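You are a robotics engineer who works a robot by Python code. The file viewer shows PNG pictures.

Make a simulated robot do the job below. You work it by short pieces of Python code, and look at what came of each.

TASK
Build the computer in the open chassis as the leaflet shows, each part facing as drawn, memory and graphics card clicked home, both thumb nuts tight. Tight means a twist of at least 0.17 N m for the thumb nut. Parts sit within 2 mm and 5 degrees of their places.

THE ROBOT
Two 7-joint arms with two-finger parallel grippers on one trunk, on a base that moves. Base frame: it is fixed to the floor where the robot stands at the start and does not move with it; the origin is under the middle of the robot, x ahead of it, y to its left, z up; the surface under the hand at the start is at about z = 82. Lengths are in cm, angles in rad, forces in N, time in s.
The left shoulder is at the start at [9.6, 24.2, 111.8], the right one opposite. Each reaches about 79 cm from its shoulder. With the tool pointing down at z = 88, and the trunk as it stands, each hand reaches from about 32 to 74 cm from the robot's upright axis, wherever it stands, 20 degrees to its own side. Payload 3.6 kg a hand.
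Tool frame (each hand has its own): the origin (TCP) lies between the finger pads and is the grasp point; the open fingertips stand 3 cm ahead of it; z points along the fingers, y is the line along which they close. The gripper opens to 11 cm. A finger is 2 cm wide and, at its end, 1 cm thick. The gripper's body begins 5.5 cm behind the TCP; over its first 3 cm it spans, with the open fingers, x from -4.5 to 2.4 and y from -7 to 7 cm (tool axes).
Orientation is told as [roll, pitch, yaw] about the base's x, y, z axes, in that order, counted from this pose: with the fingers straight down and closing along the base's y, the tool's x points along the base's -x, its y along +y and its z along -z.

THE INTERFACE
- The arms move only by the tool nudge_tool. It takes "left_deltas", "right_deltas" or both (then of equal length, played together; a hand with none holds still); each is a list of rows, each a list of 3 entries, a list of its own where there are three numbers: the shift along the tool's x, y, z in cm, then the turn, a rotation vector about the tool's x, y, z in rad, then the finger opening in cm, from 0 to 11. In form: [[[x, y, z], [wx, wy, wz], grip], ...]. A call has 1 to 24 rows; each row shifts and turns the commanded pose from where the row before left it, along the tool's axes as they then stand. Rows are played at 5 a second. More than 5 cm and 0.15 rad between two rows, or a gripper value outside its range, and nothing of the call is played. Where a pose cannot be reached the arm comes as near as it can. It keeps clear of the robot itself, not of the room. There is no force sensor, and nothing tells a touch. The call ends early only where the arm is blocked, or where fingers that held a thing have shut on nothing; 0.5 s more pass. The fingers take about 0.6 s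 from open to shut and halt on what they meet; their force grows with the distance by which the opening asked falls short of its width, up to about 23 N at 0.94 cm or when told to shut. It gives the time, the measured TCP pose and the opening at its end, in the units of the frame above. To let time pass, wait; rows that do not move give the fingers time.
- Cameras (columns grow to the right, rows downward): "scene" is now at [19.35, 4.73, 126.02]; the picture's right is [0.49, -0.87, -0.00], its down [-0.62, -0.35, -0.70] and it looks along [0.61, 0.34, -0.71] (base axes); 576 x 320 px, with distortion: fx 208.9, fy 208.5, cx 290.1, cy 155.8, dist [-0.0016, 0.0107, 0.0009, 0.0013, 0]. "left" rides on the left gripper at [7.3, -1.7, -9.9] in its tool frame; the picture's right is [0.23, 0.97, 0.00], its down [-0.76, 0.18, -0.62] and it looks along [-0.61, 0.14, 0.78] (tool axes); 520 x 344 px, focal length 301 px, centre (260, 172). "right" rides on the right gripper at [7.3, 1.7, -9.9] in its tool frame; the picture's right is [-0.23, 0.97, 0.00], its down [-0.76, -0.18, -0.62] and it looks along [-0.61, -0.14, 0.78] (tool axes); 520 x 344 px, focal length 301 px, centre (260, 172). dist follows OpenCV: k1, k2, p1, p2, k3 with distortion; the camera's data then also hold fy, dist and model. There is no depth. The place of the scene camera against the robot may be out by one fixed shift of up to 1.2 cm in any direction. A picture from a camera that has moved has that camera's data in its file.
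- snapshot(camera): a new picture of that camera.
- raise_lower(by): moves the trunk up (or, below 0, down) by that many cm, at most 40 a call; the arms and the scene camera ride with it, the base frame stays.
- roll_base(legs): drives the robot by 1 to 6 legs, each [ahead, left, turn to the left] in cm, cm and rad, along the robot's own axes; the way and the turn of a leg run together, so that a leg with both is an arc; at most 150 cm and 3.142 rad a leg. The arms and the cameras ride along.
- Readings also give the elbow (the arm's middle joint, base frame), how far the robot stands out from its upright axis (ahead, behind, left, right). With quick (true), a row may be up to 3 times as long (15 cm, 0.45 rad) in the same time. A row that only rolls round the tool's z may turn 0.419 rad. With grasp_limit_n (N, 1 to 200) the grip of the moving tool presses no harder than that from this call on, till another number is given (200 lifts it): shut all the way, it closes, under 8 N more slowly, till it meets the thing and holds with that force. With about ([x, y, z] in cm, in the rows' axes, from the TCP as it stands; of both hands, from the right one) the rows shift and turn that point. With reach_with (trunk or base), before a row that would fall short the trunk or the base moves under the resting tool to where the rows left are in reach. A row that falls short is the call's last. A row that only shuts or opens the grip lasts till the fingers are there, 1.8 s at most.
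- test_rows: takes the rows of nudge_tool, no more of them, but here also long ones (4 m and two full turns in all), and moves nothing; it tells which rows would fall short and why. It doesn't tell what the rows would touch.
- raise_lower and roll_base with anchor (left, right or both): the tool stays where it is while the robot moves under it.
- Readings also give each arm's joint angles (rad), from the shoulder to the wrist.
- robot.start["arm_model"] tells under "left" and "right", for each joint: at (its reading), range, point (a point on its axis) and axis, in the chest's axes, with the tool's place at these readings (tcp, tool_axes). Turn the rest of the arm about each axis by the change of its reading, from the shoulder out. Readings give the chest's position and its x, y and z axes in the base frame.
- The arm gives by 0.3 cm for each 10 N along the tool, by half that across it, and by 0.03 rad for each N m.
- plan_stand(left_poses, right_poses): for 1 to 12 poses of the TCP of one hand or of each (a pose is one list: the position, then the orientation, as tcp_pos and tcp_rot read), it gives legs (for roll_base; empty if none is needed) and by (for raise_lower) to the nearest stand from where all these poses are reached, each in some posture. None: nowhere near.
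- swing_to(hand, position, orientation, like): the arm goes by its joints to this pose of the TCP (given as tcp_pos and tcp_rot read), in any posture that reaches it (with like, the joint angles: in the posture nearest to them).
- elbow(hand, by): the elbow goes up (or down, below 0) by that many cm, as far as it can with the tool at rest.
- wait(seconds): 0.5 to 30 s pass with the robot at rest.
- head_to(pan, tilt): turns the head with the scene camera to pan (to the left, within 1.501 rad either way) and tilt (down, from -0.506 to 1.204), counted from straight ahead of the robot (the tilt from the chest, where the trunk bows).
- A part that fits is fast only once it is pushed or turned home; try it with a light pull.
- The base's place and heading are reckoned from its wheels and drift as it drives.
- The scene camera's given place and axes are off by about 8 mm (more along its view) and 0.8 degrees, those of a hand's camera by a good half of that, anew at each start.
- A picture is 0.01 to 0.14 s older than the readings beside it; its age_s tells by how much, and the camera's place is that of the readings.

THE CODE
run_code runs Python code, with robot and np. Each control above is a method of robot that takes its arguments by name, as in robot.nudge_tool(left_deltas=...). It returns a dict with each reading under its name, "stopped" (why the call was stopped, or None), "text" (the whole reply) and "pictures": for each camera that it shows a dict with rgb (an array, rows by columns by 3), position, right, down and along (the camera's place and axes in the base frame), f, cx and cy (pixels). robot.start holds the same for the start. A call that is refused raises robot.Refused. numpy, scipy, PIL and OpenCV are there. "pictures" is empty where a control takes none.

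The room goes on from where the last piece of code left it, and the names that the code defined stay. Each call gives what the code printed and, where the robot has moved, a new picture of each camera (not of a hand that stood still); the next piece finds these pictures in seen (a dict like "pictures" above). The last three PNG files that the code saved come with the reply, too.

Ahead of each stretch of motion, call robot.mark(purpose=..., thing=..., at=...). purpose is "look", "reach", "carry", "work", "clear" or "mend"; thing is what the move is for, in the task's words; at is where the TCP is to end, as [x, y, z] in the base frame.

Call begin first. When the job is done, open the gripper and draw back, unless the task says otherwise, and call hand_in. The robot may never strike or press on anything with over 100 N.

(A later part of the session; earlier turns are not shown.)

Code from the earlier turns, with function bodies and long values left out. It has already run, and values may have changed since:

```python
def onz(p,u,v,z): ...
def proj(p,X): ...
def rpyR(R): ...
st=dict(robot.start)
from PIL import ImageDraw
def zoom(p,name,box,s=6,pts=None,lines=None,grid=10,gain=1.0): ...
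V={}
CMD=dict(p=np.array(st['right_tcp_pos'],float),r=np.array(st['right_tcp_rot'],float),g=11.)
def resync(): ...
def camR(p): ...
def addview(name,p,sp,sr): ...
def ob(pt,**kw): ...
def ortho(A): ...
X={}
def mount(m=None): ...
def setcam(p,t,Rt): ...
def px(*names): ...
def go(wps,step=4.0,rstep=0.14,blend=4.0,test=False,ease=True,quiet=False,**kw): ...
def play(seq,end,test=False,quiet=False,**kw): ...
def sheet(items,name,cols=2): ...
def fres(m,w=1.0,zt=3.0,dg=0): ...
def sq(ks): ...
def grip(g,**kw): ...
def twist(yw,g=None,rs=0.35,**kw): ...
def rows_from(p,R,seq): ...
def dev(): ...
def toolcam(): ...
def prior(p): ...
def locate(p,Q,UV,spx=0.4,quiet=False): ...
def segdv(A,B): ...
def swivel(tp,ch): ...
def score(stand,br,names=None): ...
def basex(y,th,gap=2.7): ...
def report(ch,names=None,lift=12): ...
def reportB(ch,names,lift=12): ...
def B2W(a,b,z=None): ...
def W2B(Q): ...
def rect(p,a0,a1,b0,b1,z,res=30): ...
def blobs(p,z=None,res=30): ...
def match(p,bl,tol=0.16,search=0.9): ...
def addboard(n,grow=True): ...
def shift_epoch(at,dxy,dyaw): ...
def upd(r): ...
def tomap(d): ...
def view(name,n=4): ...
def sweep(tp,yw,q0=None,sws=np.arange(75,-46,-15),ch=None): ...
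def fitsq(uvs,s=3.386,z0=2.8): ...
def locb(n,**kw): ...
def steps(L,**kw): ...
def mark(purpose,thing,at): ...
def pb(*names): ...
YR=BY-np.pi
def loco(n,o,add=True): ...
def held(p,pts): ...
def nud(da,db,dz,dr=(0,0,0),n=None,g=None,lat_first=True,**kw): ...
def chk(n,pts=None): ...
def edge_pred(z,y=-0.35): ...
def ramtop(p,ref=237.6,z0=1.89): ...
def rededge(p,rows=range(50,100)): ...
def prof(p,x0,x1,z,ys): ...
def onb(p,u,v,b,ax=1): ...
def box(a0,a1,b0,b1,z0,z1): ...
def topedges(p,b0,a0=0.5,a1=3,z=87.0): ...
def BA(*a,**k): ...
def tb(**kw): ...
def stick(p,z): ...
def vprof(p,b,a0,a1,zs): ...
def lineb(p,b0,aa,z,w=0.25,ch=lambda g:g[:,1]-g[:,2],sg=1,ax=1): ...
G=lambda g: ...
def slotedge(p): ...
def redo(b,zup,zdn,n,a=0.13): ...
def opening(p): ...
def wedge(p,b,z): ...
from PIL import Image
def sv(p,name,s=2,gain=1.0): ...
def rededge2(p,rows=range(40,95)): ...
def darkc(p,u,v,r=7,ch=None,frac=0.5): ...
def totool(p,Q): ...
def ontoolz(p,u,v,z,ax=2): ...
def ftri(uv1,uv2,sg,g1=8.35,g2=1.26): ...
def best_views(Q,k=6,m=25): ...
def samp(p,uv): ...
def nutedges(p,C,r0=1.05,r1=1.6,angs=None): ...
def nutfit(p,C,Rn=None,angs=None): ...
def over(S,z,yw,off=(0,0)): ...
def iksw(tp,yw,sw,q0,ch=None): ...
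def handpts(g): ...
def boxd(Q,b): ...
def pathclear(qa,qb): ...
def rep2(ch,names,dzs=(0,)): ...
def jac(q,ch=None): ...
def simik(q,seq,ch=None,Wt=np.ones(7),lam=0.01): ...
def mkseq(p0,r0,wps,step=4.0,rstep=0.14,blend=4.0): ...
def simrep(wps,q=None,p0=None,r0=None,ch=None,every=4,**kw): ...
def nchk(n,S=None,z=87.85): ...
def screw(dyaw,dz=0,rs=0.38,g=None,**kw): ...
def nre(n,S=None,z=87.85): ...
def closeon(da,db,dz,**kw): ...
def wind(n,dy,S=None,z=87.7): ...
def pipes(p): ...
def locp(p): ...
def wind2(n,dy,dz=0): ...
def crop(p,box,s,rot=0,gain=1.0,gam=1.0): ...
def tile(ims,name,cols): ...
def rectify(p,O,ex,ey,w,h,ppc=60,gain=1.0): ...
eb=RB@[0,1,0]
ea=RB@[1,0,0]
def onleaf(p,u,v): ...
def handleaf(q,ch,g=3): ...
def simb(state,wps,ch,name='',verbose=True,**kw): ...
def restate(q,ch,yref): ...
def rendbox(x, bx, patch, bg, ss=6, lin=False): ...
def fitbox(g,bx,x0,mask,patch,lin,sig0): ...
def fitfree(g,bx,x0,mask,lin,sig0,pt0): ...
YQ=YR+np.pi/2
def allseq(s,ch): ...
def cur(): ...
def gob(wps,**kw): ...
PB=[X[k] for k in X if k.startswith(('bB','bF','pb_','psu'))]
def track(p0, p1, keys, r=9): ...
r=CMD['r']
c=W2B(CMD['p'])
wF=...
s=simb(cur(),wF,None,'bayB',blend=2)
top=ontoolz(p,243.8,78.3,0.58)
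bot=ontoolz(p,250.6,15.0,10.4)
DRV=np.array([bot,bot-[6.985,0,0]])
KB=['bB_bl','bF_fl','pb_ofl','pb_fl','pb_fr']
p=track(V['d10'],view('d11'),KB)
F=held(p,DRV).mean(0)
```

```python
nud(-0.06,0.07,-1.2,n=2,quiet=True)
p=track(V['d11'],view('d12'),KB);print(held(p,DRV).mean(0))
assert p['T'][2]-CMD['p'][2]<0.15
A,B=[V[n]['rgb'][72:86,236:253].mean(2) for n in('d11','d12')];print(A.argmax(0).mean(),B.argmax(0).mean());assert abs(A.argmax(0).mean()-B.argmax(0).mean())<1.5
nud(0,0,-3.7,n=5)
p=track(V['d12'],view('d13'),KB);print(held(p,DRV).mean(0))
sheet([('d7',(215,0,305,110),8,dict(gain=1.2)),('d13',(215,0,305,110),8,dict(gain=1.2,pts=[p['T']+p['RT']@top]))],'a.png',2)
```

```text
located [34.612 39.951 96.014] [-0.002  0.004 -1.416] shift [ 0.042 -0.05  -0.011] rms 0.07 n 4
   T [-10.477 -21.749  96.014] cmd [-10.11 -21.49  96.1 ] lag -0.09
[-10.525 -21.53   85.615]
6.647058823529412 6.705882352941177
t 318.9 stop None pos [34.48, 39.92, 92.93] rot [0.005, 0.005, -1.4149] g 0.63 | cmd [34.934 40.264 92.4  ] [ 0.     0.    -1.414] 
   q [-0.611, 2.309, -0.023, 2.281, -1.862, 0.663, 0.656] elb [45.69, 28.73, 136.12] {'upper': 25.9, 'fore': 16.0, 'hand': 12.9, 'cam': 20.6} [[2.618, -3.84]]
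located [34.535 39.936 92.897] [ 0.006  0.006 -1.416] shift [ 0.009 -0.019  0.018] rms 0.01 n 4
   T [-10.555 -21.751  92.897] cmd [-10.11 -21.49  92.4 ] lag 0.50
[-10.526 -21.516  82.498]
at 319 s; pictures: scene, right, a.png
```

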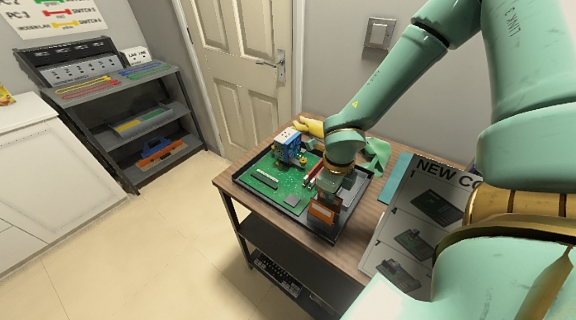

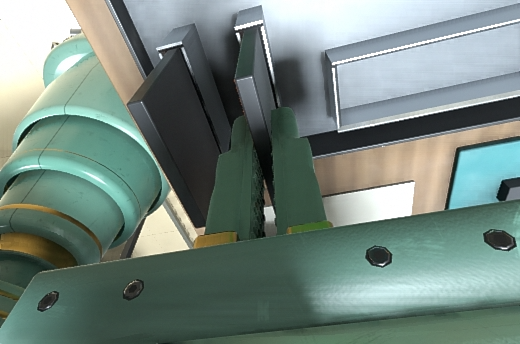

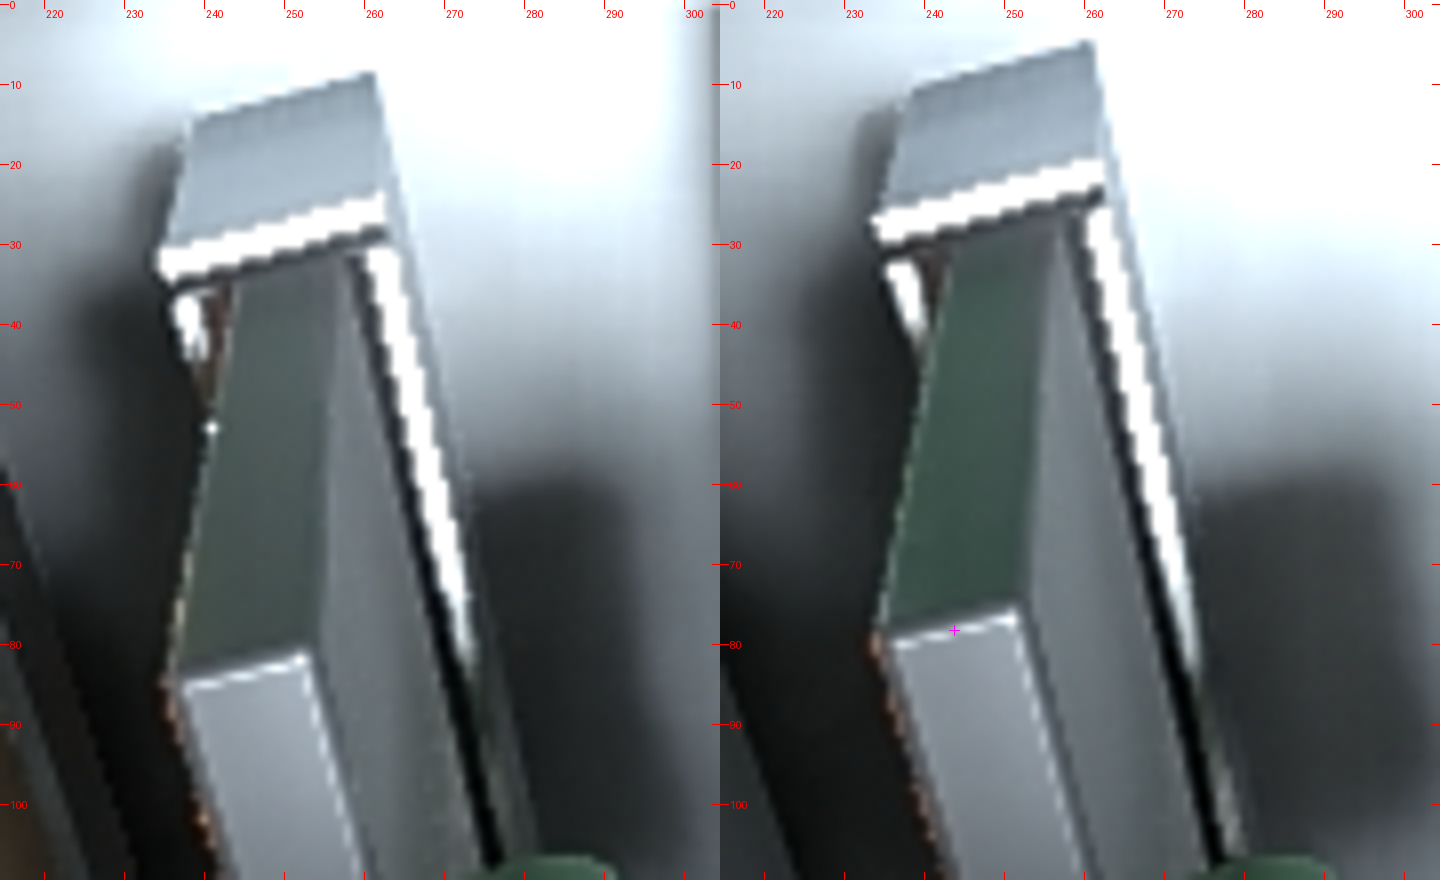

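```python
mark('clear','second drive',B2W(-10.1,-21.5,98))
c=W2B(CMD['p'])
steps([(B2W(c[0],c[1],92.9),YQ,0),(B2W(c[0],c[1],92.95),YQ,1.8),(B2W(c[0],c[1],92.95),YQ,1.8)],quiet=True)
mark('reach','power supply',B2W(11.55,-40.5,90.2))
YP=YR-0.027
w=[(c[0],c[1],98.4,YQ,1.8),(2,-22.5,98.5,-2.05,5),(12,-30,97.5,-2.7,6.5),(11.8,-40.3,95.8,YP,6.5)]
s=simb(cur(),w,None,'psu',blend=3);s=simb(s,[(11.8,-40.3,90.2,YP)],None,'down')
wP=[(11.8,-40.3,97.5,YP+0.1,0),(13,-30,98.5,-1.9,0),(8,-24,98,-0.7,0),(1.7,-23.25,96.5,0.157,0),(1.7,-23.25,94,0.157,0)]
s=simb(s,wP,None,'pb',blend=2);s=simb(s,[(1.7,-23.25,90,0.157)],None,'down')
gob(w,step=4,rstep=0.145,blend=2.5)
p=view('p1');print(W2B(p['T']),rpyR(p['RT']));zoom(p,'a.png',(0,0,520,344),3,pts=[X[k] for k in X if k.startswith('psu')],grid=50,gain=0.9)
```

```text
psu    15 [ 0.22  2.18 -1.15  1.86 -1.07  0.67  0.69] clr [25.5 15.7 12.1  7.6] err 0.00 lim [] minq2 2.12
   down   2 [ 0.12  2.04 -1.13  1.8  -1.13  0.56  0.79] clr [24.  13.7 13.6 14.2] err 0.00 lim [] minq2 2.04
   pb     26 [-0.23  1.95 -0.28  1.99 -1.72  1.   -1.69] clr [22.3 12.8 12.1  7. ] err 0.00 lim [] minq2 1.95
   down   2 [-0.44  1.87 -0.12  1.94 -1.82  0.97 -1.63] clr [20.  10.3 12.1  8.8] err 0.00 lim [] minq2 1.87
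t 323.2 stop None pos [59.29, 24.76, 95.69] rot [-0.006, -0.001, -3.0169] g 6.56 | cmd [59.516 25.111 95.8  ] [ 0.     0.    -3.012] 
   q [0.222, 2.18, -1.173, 1.878, -1.058, 0.639, 0.688] elb [48.25, 11.85, 138.41] {'upper': 26.4, 'fore': 15.3, 'hand': 13.3, 'cam': 20.7} [[3.84, -3.84]]
[ 11.538 -40.668  95.623] [-0.006 -0.    -3.016]
at 323 s; pictures: scene, right, a.png
```

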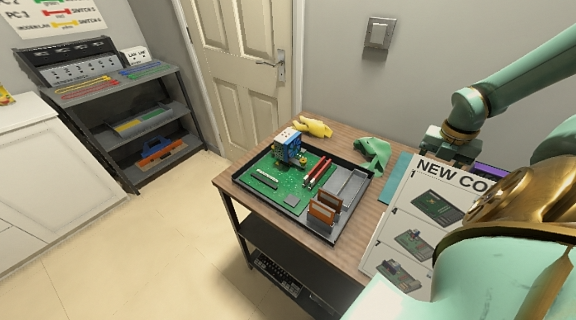

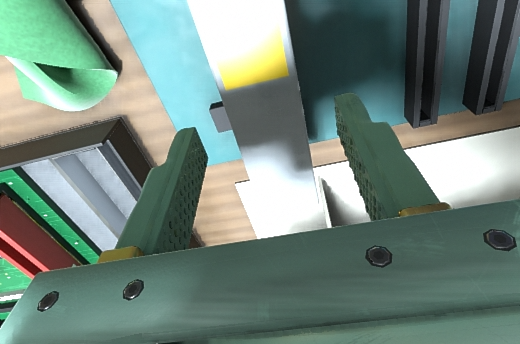

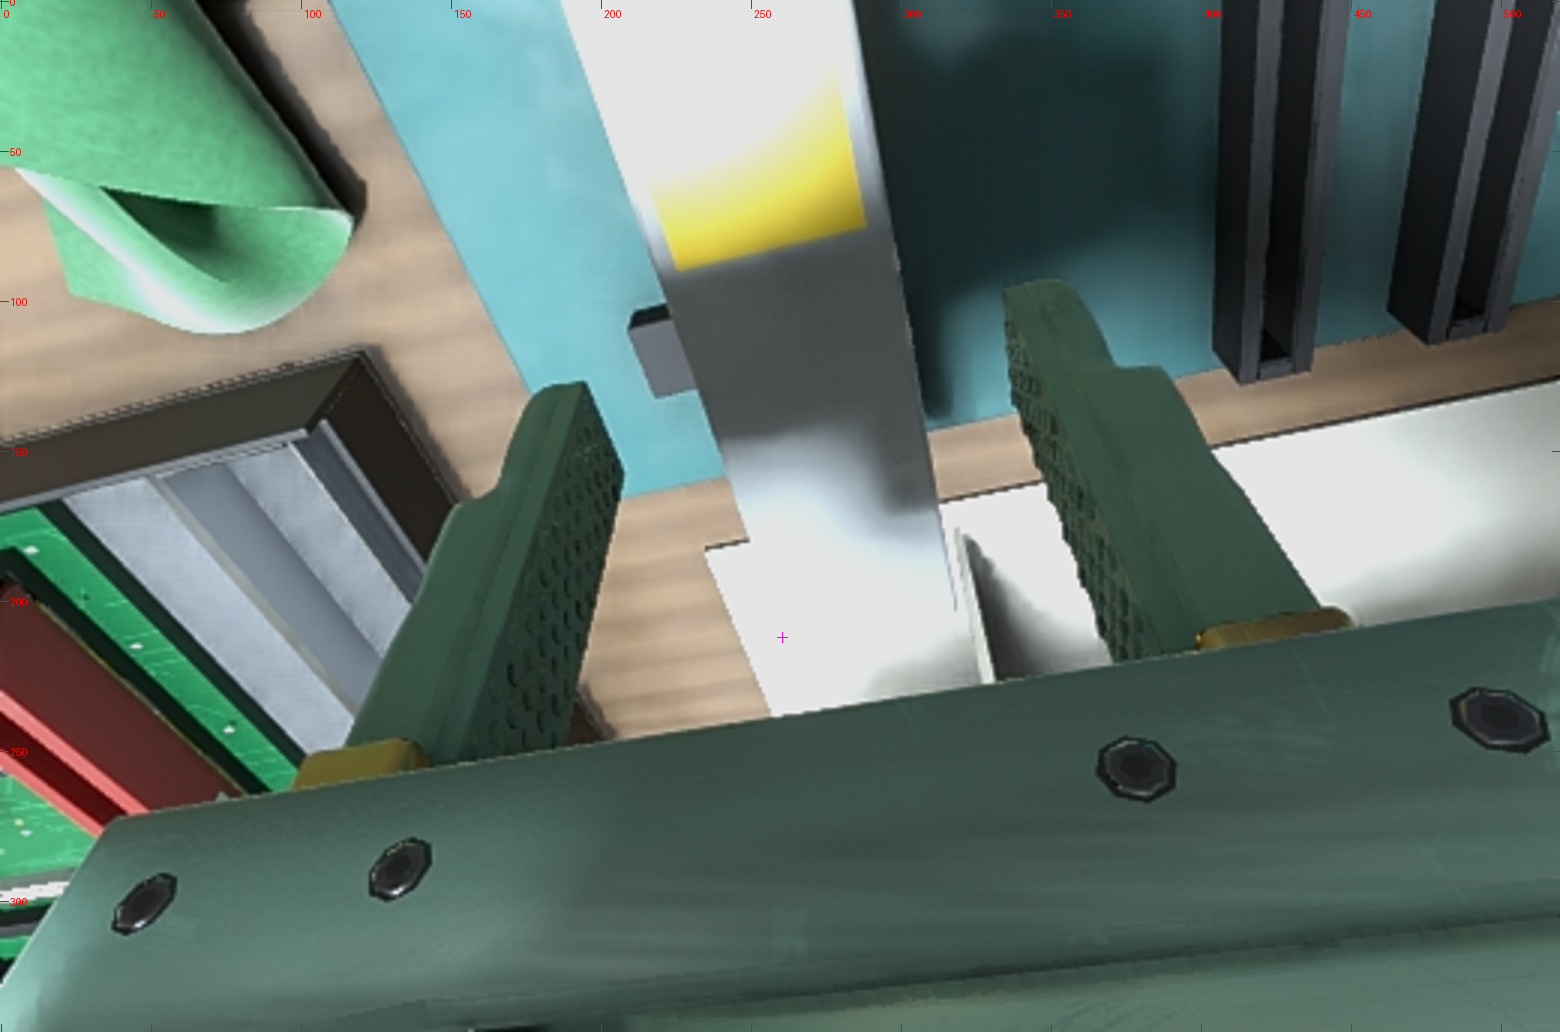

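```python
p=V['p1'];print([W2B(onz(p,*uv,90.6)).round(2) for uv in((225,90),(288,75),(187,0),(249,178),(284.5,0),(318,200))])
ims=[]
for n in('m1','v41','v17','v1','v2','v3','p1'):
    im=Image.fromarray(rectify(V[n],B2W(3,-37.5,90.6),ea,-eb,17,6,50));d=ImageDraw.Draw(im);d.text((2,2),n,fill='red')
    for a_ in range(4,20):d.line([(a_-3)*50,0,(a_-3)*50,10],fill='red');d.text(((a_-3)*50+2,10),str(a_),fill='red')
    ims.append(im)
tile(ims,'a.png',2)
```

```text
[array([ 13.19, -38.9 ,  90.6 ]), array([ 13.12, -42.19,  90.6 ]), array([ 17.47, -38.68,  90.6 ]), array([  7.21, -38.41,  90.6 ]), array([ 16.38, -42.72,  90.6 ]), array([  4.15, -42.37,  90.6 ])]
at 323 s; pictures: a.png
```

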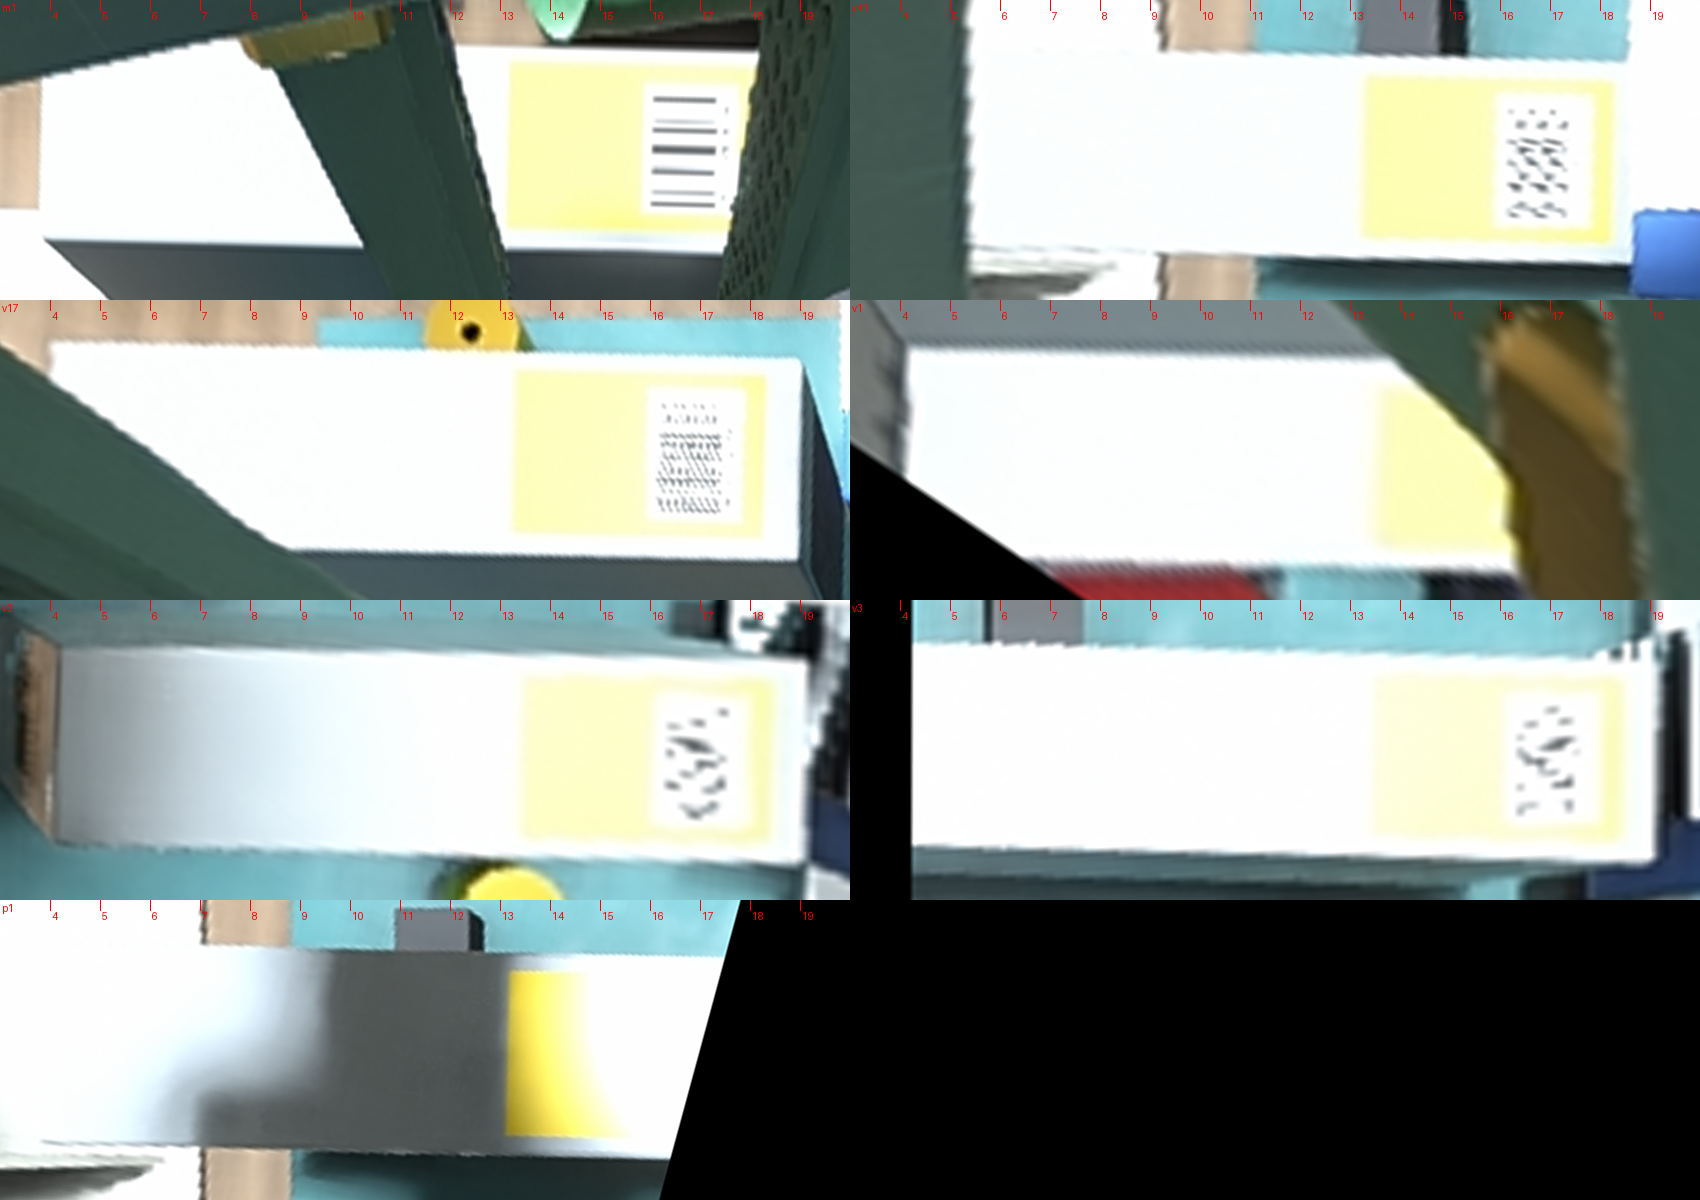

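```python
gob([(11.62,-40.2,94.3,YP,6.2),(11.62,-40.2,90.3,YP,5.4)],step=2,blend=1)
p=view('p2');print(W2B(p['T']),rpyR(p['RT']))
grip(0)
p=view('p3');print(W2B(p['T']),rpyR(p['RT']));zoom(p,'a.png',(130,0,390,250),5,grid=10)
```

```text
t 324.3 stop None pos [59.03, 24.88, 90.1] rot [-0.005, -0.0, -3.0139] g 5.55 | cmd [59.323 25.181 90.3  ] [ 0.     0.    -3.012] 
   q [0.108, 2.046, -1.14, 1.826, -1.119, 0.518, 0.803] elb [50.05, 13.86, 134.47] {'upper': 24.1, 'fore': 13.1, 'hand': 13.0, 'cam': 21.5} [[4.014, -3.84]]
[ 11.282 -40.446  90.046] [-0.004  0.    -3.014]
t 325.2 stop None pos [58.93, 24.81, 90.15] rot [-0.001, 0.0, -3.0109] g 4.05 | cmd [59.323 25.181 90.3  ] [ 0.     0.    -3.012] 
   q [0.103, 2.046, -1.136, 1.826, -1.124, 0.52, 0.806] elb [49.84, 13.62, 133.89] {'upper': 24.1, 'fore': 13.1, 'hand': 13.0, 'cam': 21.5} [[4.014, -3.84]]
[ 11.189 -40.484  90.095] [-0.001  0.    -3.011]
at 325 s; pictures: scene, right, a.png
```

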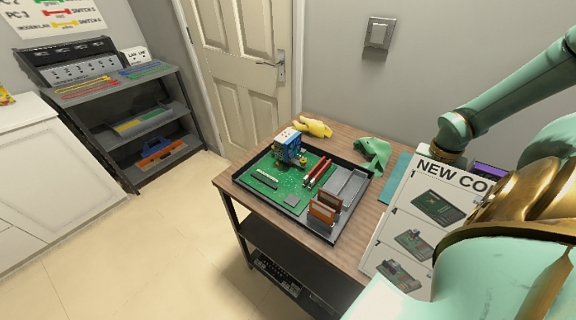

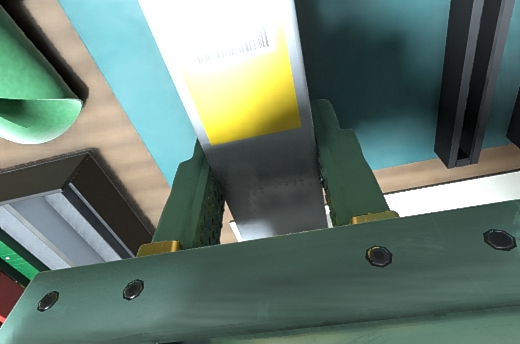

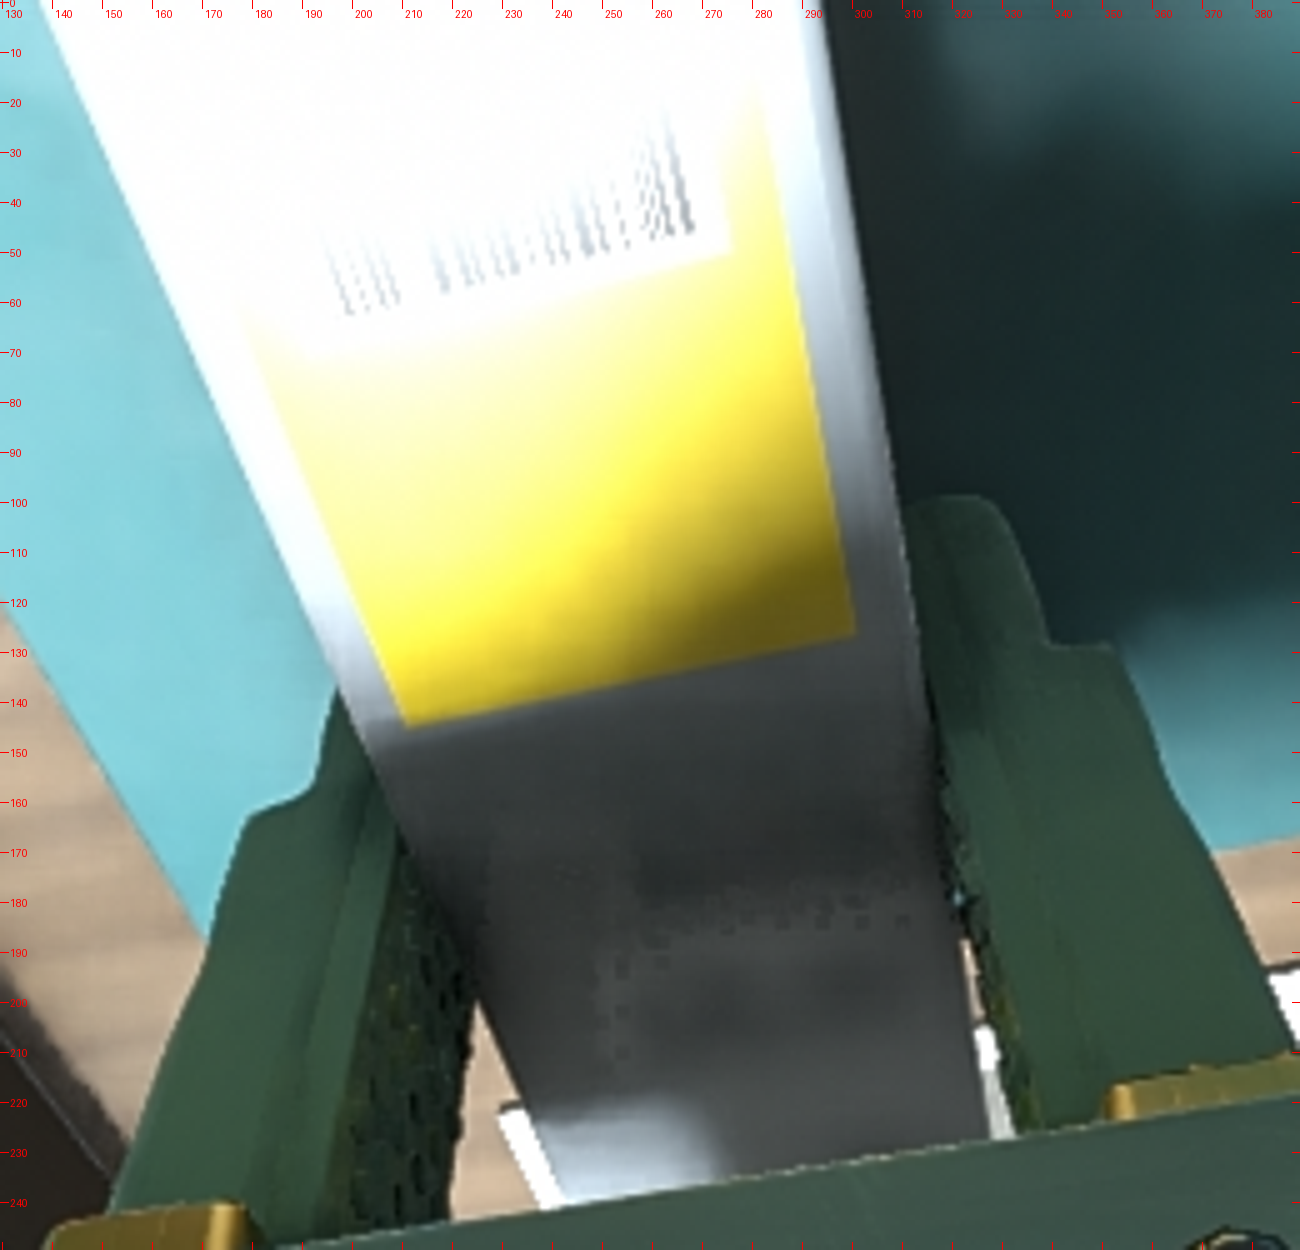

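```python
p=V['p3']
for z in(-0.4,-0.5,-0.6):print(z,[ontoolz(p,*uv,z)[:2].round(2).tolist() for uv in((137.5,0),(197,137),(243,241),(293.5,0),(311,108),(327.5,227.5),(211,145.5),(301,126.3))])
c=W2B(CMD['p'])
wP=[(c[0],c[1],97.5,YP+0.05,0),(13,-31,98.5,-2.0,0),(8,-24,98,-0.7,0),(1.8,-23.25,96.5,0.157,0),(1.8,-23.25,93.9,0.157,0)]
s=simb(cur(),wP,None,'pb',blend=2);s=simb(s,[(1.7,-23.25,90,0.157)],None,'down')
mark('carry','power supply',B2W(1.42,-23.44,90.05))
gob(wP,step=2.6,rstep=0.135,blend=2)
p=locb('p4');print(W2B(p['T']),rpyR(p['RT']));zoom(p,'a.png',(0,0,520,344),3,pts=PB,grid=50,gain=0.9)
```

```text
-0.4 [[6.76, -2.12], [2.27, -2.11], [-3.81, -2.07], [5.77, 1.99], [2.46, 2.04], [-3.77, 2.0], [1.81, -1.74], [1.84, 1.61]]
-0.5 [[6.76, -2.08], [2.33, -2.08], [-3.69, -2.03], [5.79, 1.99], [2.52, 2.04], [-3.65, 1.99], [1.87, -1.71], [1.9, 1.61]]
-0.6 [[6.77, -2.04], [2.38, -2.04], [-3.57, -1.99], [5.81, 1.98], [2.57, 2.03], [-3.53, 1.99], [1.93, -1.68], [1.96, 1.6]]
   pb     26 [-0.24  1.95 -0.27  1.99 -1.72  1.   -1.69] clr [22.3 12.7 12.1  7.1] err 0.00 lim [] minq2 1.95
   down   2 [-0.45  1.88 -0.12  1.94 -1.81  0.96 -1.63] clr [20.1 10.4 12.1  8.9] err 0.00 lim [] minq2 1.88
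t 332.4 stop None pos [46.85, 40.11, 93.82] rot [0.003, 0.002, 0.1561] g 4.05 | cmd [46.973 40.387 93.9  ] [0.    0.    0.157] 
   q [-0.225, 1.957, -0.291, 2.0, -1.714, 0.979, -1.674] elb [50.79, 18.62, 131.85] {'upper': 22.4, 'fore': 12.6, 'hand': 11.8, 'cam': 13.1} [[4.712, -1.222]]
located [46.806 40.105 93.787] [0.003 0.003 0.156] shift [-0.063 -0.003 -0.029] rms 0.05 n 2
[  1.591 -23.503  93.787] [0.003 0.003 0.156]
at 332 s; pictures: scene, right, a.png
```

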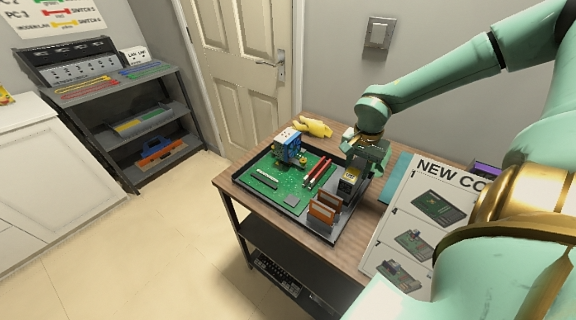

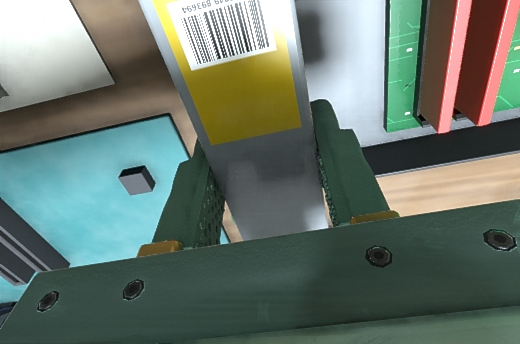

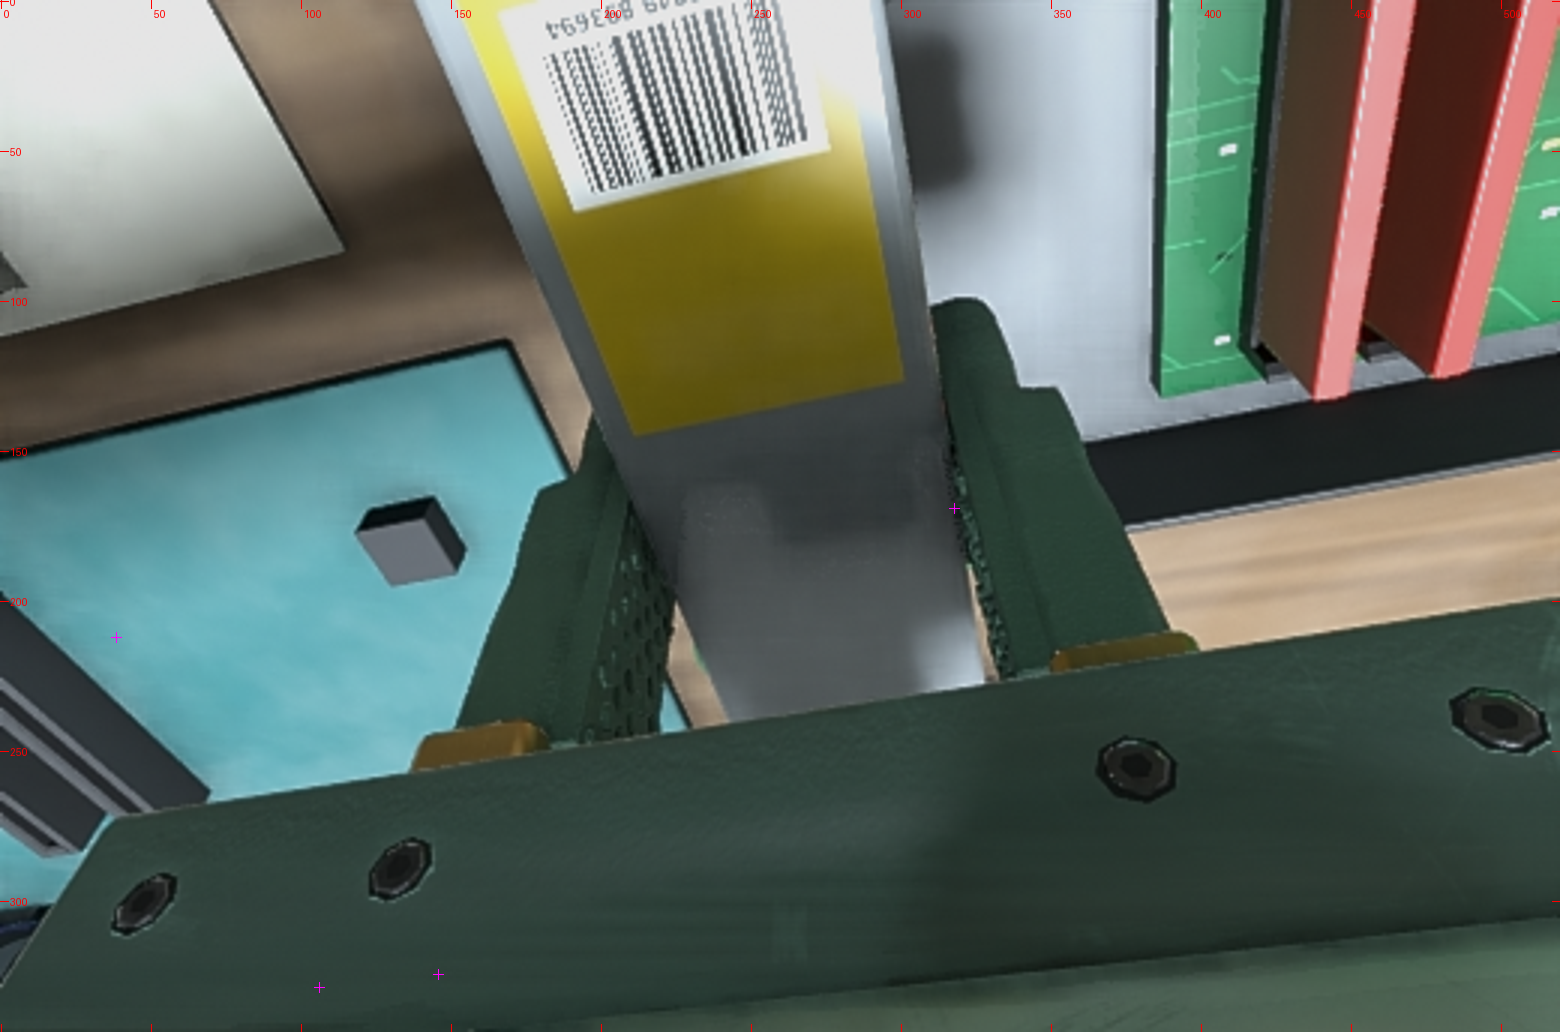

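```python
p=V['p4'];PSU=np.array([[7.59,-0.04,7.5],[-7.41,-0.01,7.5]])
print('corner',W2B(onz(p,386.5,132.3,83.42)),W2B(onz(V['v16'],*proj(V['v16'],[onz(p,386.5,132.3,83.42)])[0],83.42)))
KP=[onz(p,*uv,83.42) for uv in((409,49.5),(407,113),(388,130),(408,86),(510,71),(395,82))]
for ref in('v16','v1','v46','e1'):
    try:
        K2=[k for k in KP];q=dict(p);track(V[ref],q,K2,r=7);print(ref,held(q,PSU).mean(0))
    except Exception as e:print(ref,'--',e)
ims=[Image.fromarray(rectify(V[n],B2W(0,-10,83.42),ea,-eb,11,7,60)) for n in('p4','v16','v1','v46')];tile(ims,'a.png',2)
```

```text
corner [  8.266 -15.363  83.42 ] [  8.266 -15.363  83.42 ]
located [46.792 40.106 93.756] [0.003 0.003 0.157] shift [-0.078 -0.002 -0.06 ] rms 2.39 n 3
   T [  1.577 -23.5    93.756] cmd [  1.8  -23.25  93.9 ] lag -0.14
v16 [  1.466 -23.5    86.257]
located [46.856 40.178 93.791] [0.003 0.002 0.157] shift [-0.013  0.071 -0.025] rms 2.24 n 4
   T [  1.652 -23.438  93.791] cmd [  1.8  -23.25  93.9 ] lag -0.11
v1 [  1.546 -23.437  86.291]
located [46.833 40.091 93.787] [0.003 0.003 0.156] shift [-0.037 -0.016 -0.029] rms 0.06 n 1
   T [  1.615 -23.521  93.787] cmd [  1.8  -23.25  93.9 ] lag -0.11
v46 [  1.505 -23.521  86.287]
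located [46.826 40.116 93.798] [0.003 0.003 0.156] shift [-0.043  0.008 -0.018] rms 3.62 n 3
   T [  1.612 -23.495  93.798] cmd [  1.8  -23.25  93.9 ] lag -0.10
e1 [  1.503 -23.495  86.298]
at 332 s; pictures: a.png
```

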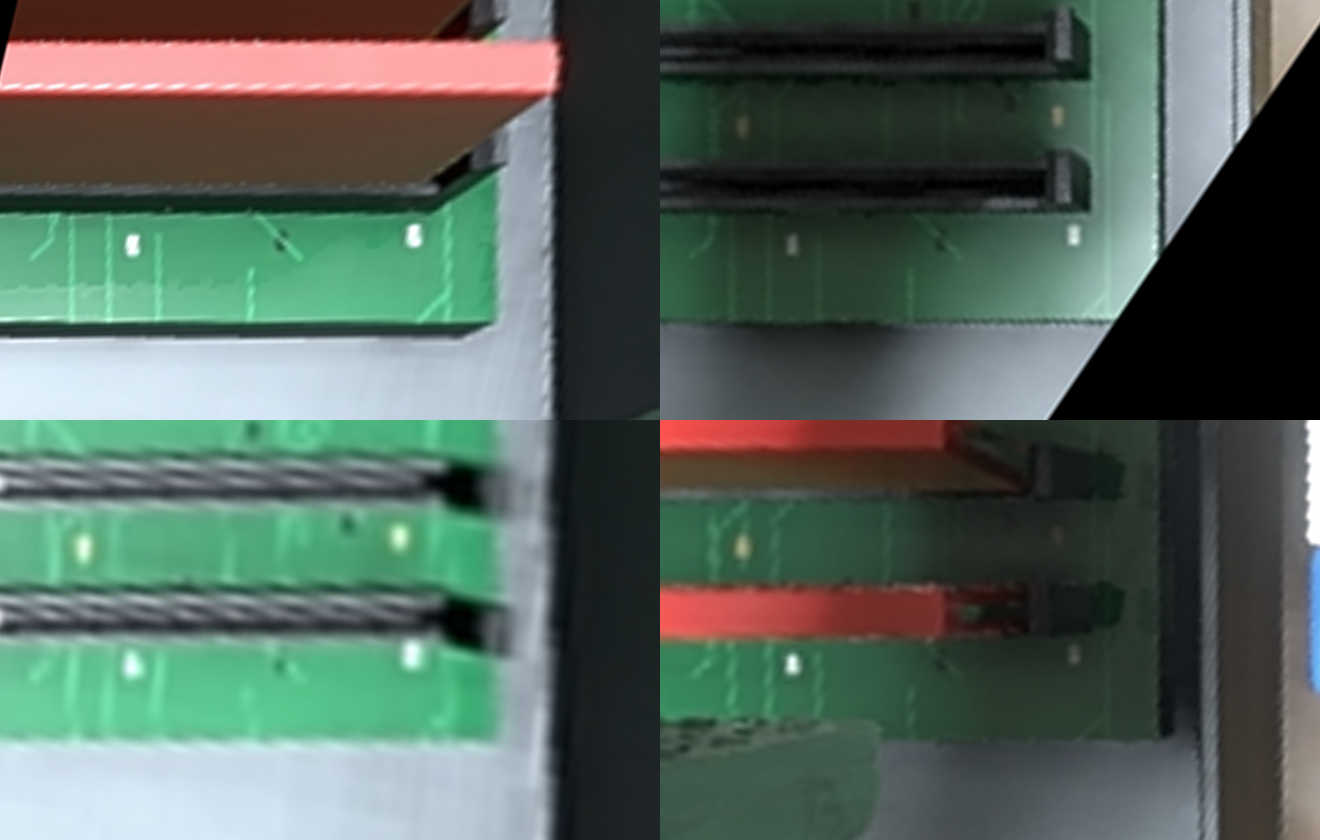

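```python
def label(p):
    I=p['rgb'];m=(I[...,0]-I[...,2]>40)&(I[...,1]-I[...,2]>30);m[:,:190]=0;m[:,310:]=0;m[:90]=0;m[160:]=0;return [int(np.nonzero(m[:,u])[0].max()) for u in(220,255,290)]
print(label(V['p3']),label(V['p4']))
nud(-0.06,0.06,-1.9,n=3)
p=locb('p5');print(W2B(p['T']),W2B(CMD['p']),rpyR(p['RT']),held(p,PSU),label(p))
```

```text
[143, 136, 128] [143, 135, 128]
t 333.4 stop None pos [46.87, 40.18, 92.06] rot [0.003, 0.002, 0.1541] g 4.05 | cmd [46.904 40.437 92.   ] [0.    0.    0.157] 
   q [-0.311, 1.92, -0.236, 1.979, -1.763, 0.965, -1.644] elb [50.84, 18.96, 130.33] {'upper': 21.4, 'fore': 11.4, 'hand': 11.8, 'cam': 13.0} [[4.712, -1.396]]
located [46.798 40.122 92.023] [0.003 0.003 0.155] shift [-0.061 -0.046 -0.049] rms 0.04 n 2
[  1.586 -23.485  92.023] [  1.74 -23.19  92.  ] [0.003 0.003 0.155] [[ -6.029 -23.487  84.549]
 [  8.971 -23.493  84.499]] [143, 135, 128]
at 333 s; pictures: scene, right
```

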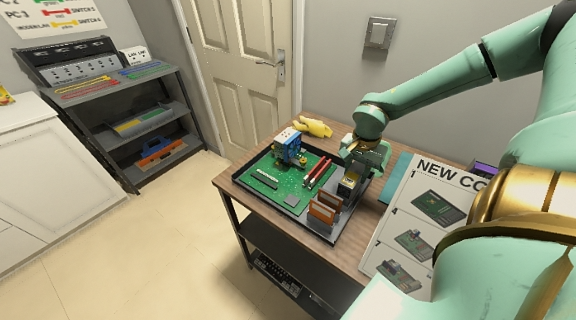

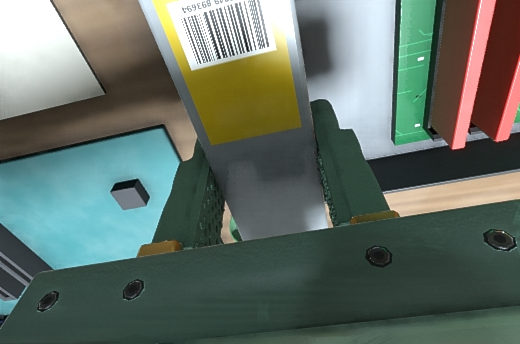

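```python
nud(-0.03,0.03,-0.8,n=1,quiet=True)
p=locb('p6');print(W2B(p['T']),W2B(CMD['p']),label(p));assert p['T'][2]-CMD['p'][2]<0.25 and abs(label(p)[1]-135)<3
nud(0,0,-1.5,n=2)
p=locb('p7');print(W2B(p['T']),W2B(CMD['p']),rpyR(p['RT']),held(p,PSU),label(p))
```

```text
located [46.732 40.08  91.266] [ 0.002 -0.001  0.153] shift [-0.01   0.015  0.001] rms 0.09 n 2
[  1.514 -23.516  91.266] [  1.71 -23.16  91.2 ] [143, 135, 128]
t 335.0 stop None pos [46.89, 40.18, 89.96] rot [0.0, 0.0, 0.1521] g 4.05 | cmd [46.87  40.462 89.7  ] [0.    0.    0.157] 
   q [-0.445, 1.883, -0.134, 1.95, -1.812, 0.951, -1.614] elb [51.25, 19.43, 128.74] {'upper': 20.2, 'fore': 10.2, 'hand': 11.8, 'cam': 13.1} [[5.236, -1.396]]
located [46.734 40.176 89.992] [-0.     0.001  0.154] shift [-0.039 -0.012 -0.026] rms 0.06 n 2
[  1.531 -23.421  89.992] [  1.71 -23.16  89.7 ] [-0.     0.001  0.154] [[ -6.063 -23.439  82.496]
 [  8.937 -23.459  82.488]] [143, 135, 128]
at 335 s; pictures: scene, right
```

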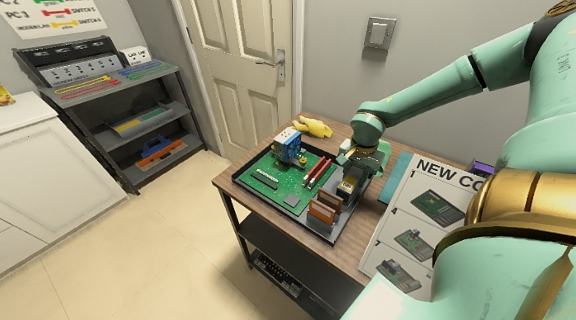

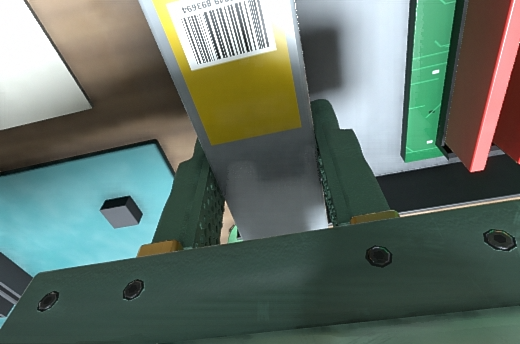

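```python
for nm,Q in(('slot R',B2W(-10.1,-3,84.4)),('slot L',B2W(-10.1,6.5,84.4)),('gpu mid',B2W(25.8,-58.6,88)),('gpu L',B2W(26,-51,87)),('gpu R',B2W(26,-66,87))):
    print(nm,[(n,round(d),round(u),round(v)) for d,n,u,v in best_views(Q,400,10) if n[0] not in 'w' and n not in['v%d'%i for i in list(range(21,27))+list(range(31,41))+list(range(48,66))]][:26])
ims=[]
for n in('n4','n16','v11','v1','x11','e0'):
    im=Image.fromarray(rectify(V[n],B2W(-8,8.5,84.4),-eb,-ea,14,6.5,60,0.9));d=ImageDraw.Draw(im);d.text((2,20),n,fill='red')
    for b_ in range(-5,9):d.line([(8.5-b_)*60,0,(8.5-b_)*60,10],fill='red');d.text(((8.5-b_)*60+2,10),str(b_),fill='red')
    for a_ in range(-14,-8):d.line([0,(-8-a_)*60,10,(-8-a_)*60],fill='red');d.text((12,(-8-a_)*60-5),str(a_),fill='red')
    ims.append(im)
tile(ims,'a.png',2)
```

```text
slot R [('v14', 16, 509, 7), ('n13', 19, 471, 27), ('n14', 19, 473, 29), ('n17', 19, 475, 43), ('n18', 19, 473, 45), ('n22', 19, 471, 52), ('n21', 19, 472, 52), ('n26', 20, 470, 52), ('n25', 20, 470, 52), ('n8', 20, 470, 50), ('n7', 20, 470, 50), ('n6', 20, 465, 49), ('n12', 20, 463, 28), ('n5', 20, 460, 46), ('n4', 21, 455, 43), ('n16', 22, 431, 144), ('n28', 22, 426, 152), ('v13', 22, 438, 24), ('n20', 22, 421, 161), ('n24', 22, 415, 165), ('m15', 23, 506, 114), ('n29', 24, 217, 224), ('n30', 24, 217, 224), ('n23', 24, 224, 225), ('n27', 24, 223, 225), ('n19', 24, 223, 227)]
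slot L [('m8', 20, 449, 93), ('v15', 21, 471, 195), ('v14', 21, 464, 188), ('m15', 23, 364, 199), ('m14', 23, 215, 219), ('m10', 23, 215, 219), ('v12', 25, 420, 135), ('n18', 25, 502, 169), ('n17', 25, 504, 168), ('n22', 26, 494, 175), ('n21', 26, 494, 175), ('n26', 26, 493, 175), ('n7', 26, 494, 173), ('n25', 26, 493, 174), ('v13', 26, 401, 158), ('n8', 26, 493, 173), ('n6', 26, 490, 170), ('n12', 26, 503, 149), ('n5', 26, 485, 166), ('n29', 26, 92, 219), ('n30', 26, 92, 220), ('n4', 27, 481, 161), ('n27', 27, 99, 225), ('n23', 27, 101, 226), ('n19', 27, 101, 227), ('n15', 27, 101, 224)]
gpu mid [('v4', 31, 397, 98), ('v3', 47, 172, 159), ('v2', 53, 116, 167), ('R1', 66, 361, 167)]
gpu L [('v42', 20, 455, 22), ('v3', 47, 223, 156), ('v2', 51, 165, 163), ('R1', 68, 397, 154)]
gpu R [('v4', 35, 373, 157), ('v3', 51, 126, 156), ('v2', 57, 73, 165), ('R1', 67, 325, 175)]
at 335 s; pictures: a.png
```

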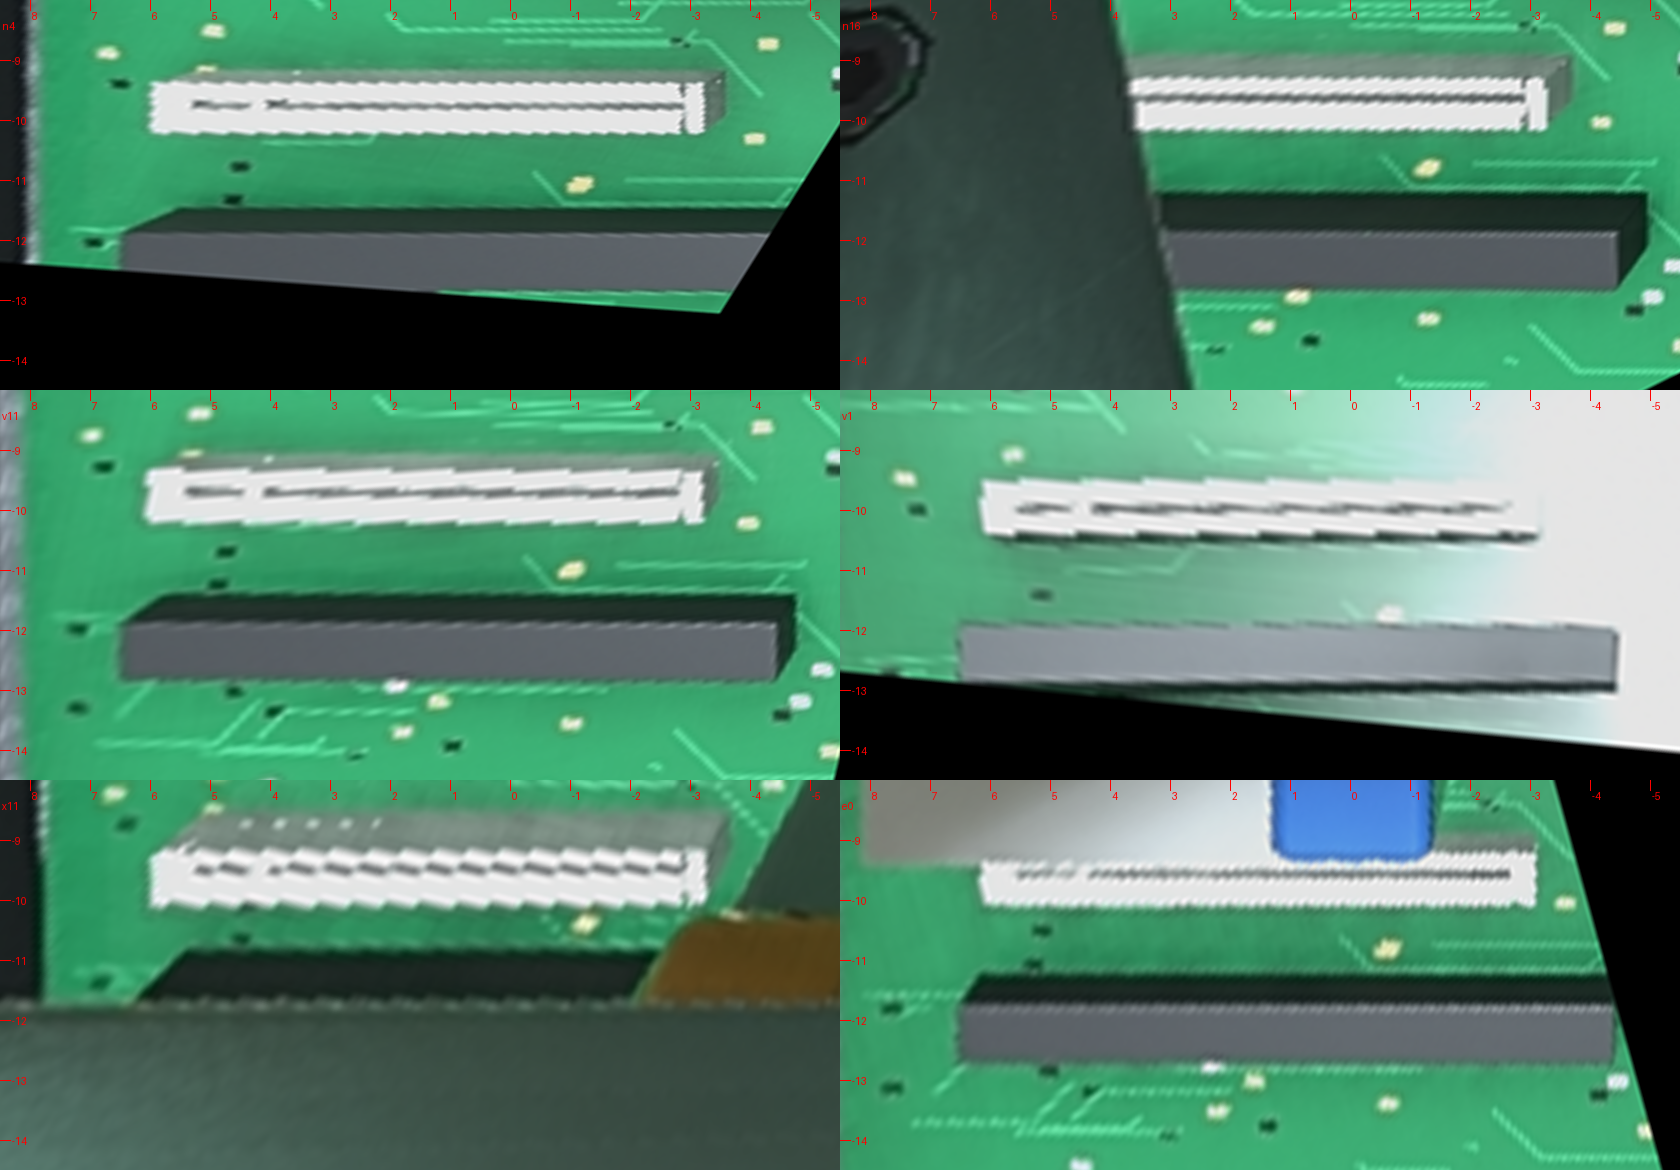

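```python
sheet([('v4',(320,0,480,190),5,dict(gain=1.5)),('v2',(50,120,200,210),6,dict(gain=1.5)),('v3',(105,110,255,200),6,dict(gain=1.5)),('v42',(400,0,520,90),7,dict(gain=1.5))],'a.png',2)
sheet([('m1',(0,0,130,60),7,dict(gain=1.5)),('m2',(0,0,130,70),7,dict(gain=1.8)),('R1',(300,125,430,200),7,dict(gain=1.3)),('v41',(380,0,520,80),6,dict(gain=1.5))],'b.png',2)
for n in('v4','v2','v3','v42','m1','m2','v41'):print(n,W2B(V[n]['position']).round(1))
```

```text
v4 [ 12.6 -47.2 113.7]
v2 [ -2.5 -34.5 125.8]
v3 [ -1.5 -45.2 124.3]
v42 [ 31.9 -42.1 103.8]
m1 [ 15.7 -53.2 104. ]
m2 [ 16.  -53.1  97.1]
v41 [ 30.8 -42.6 111.5]
at 335 s; pictures: a.png, b.png
```

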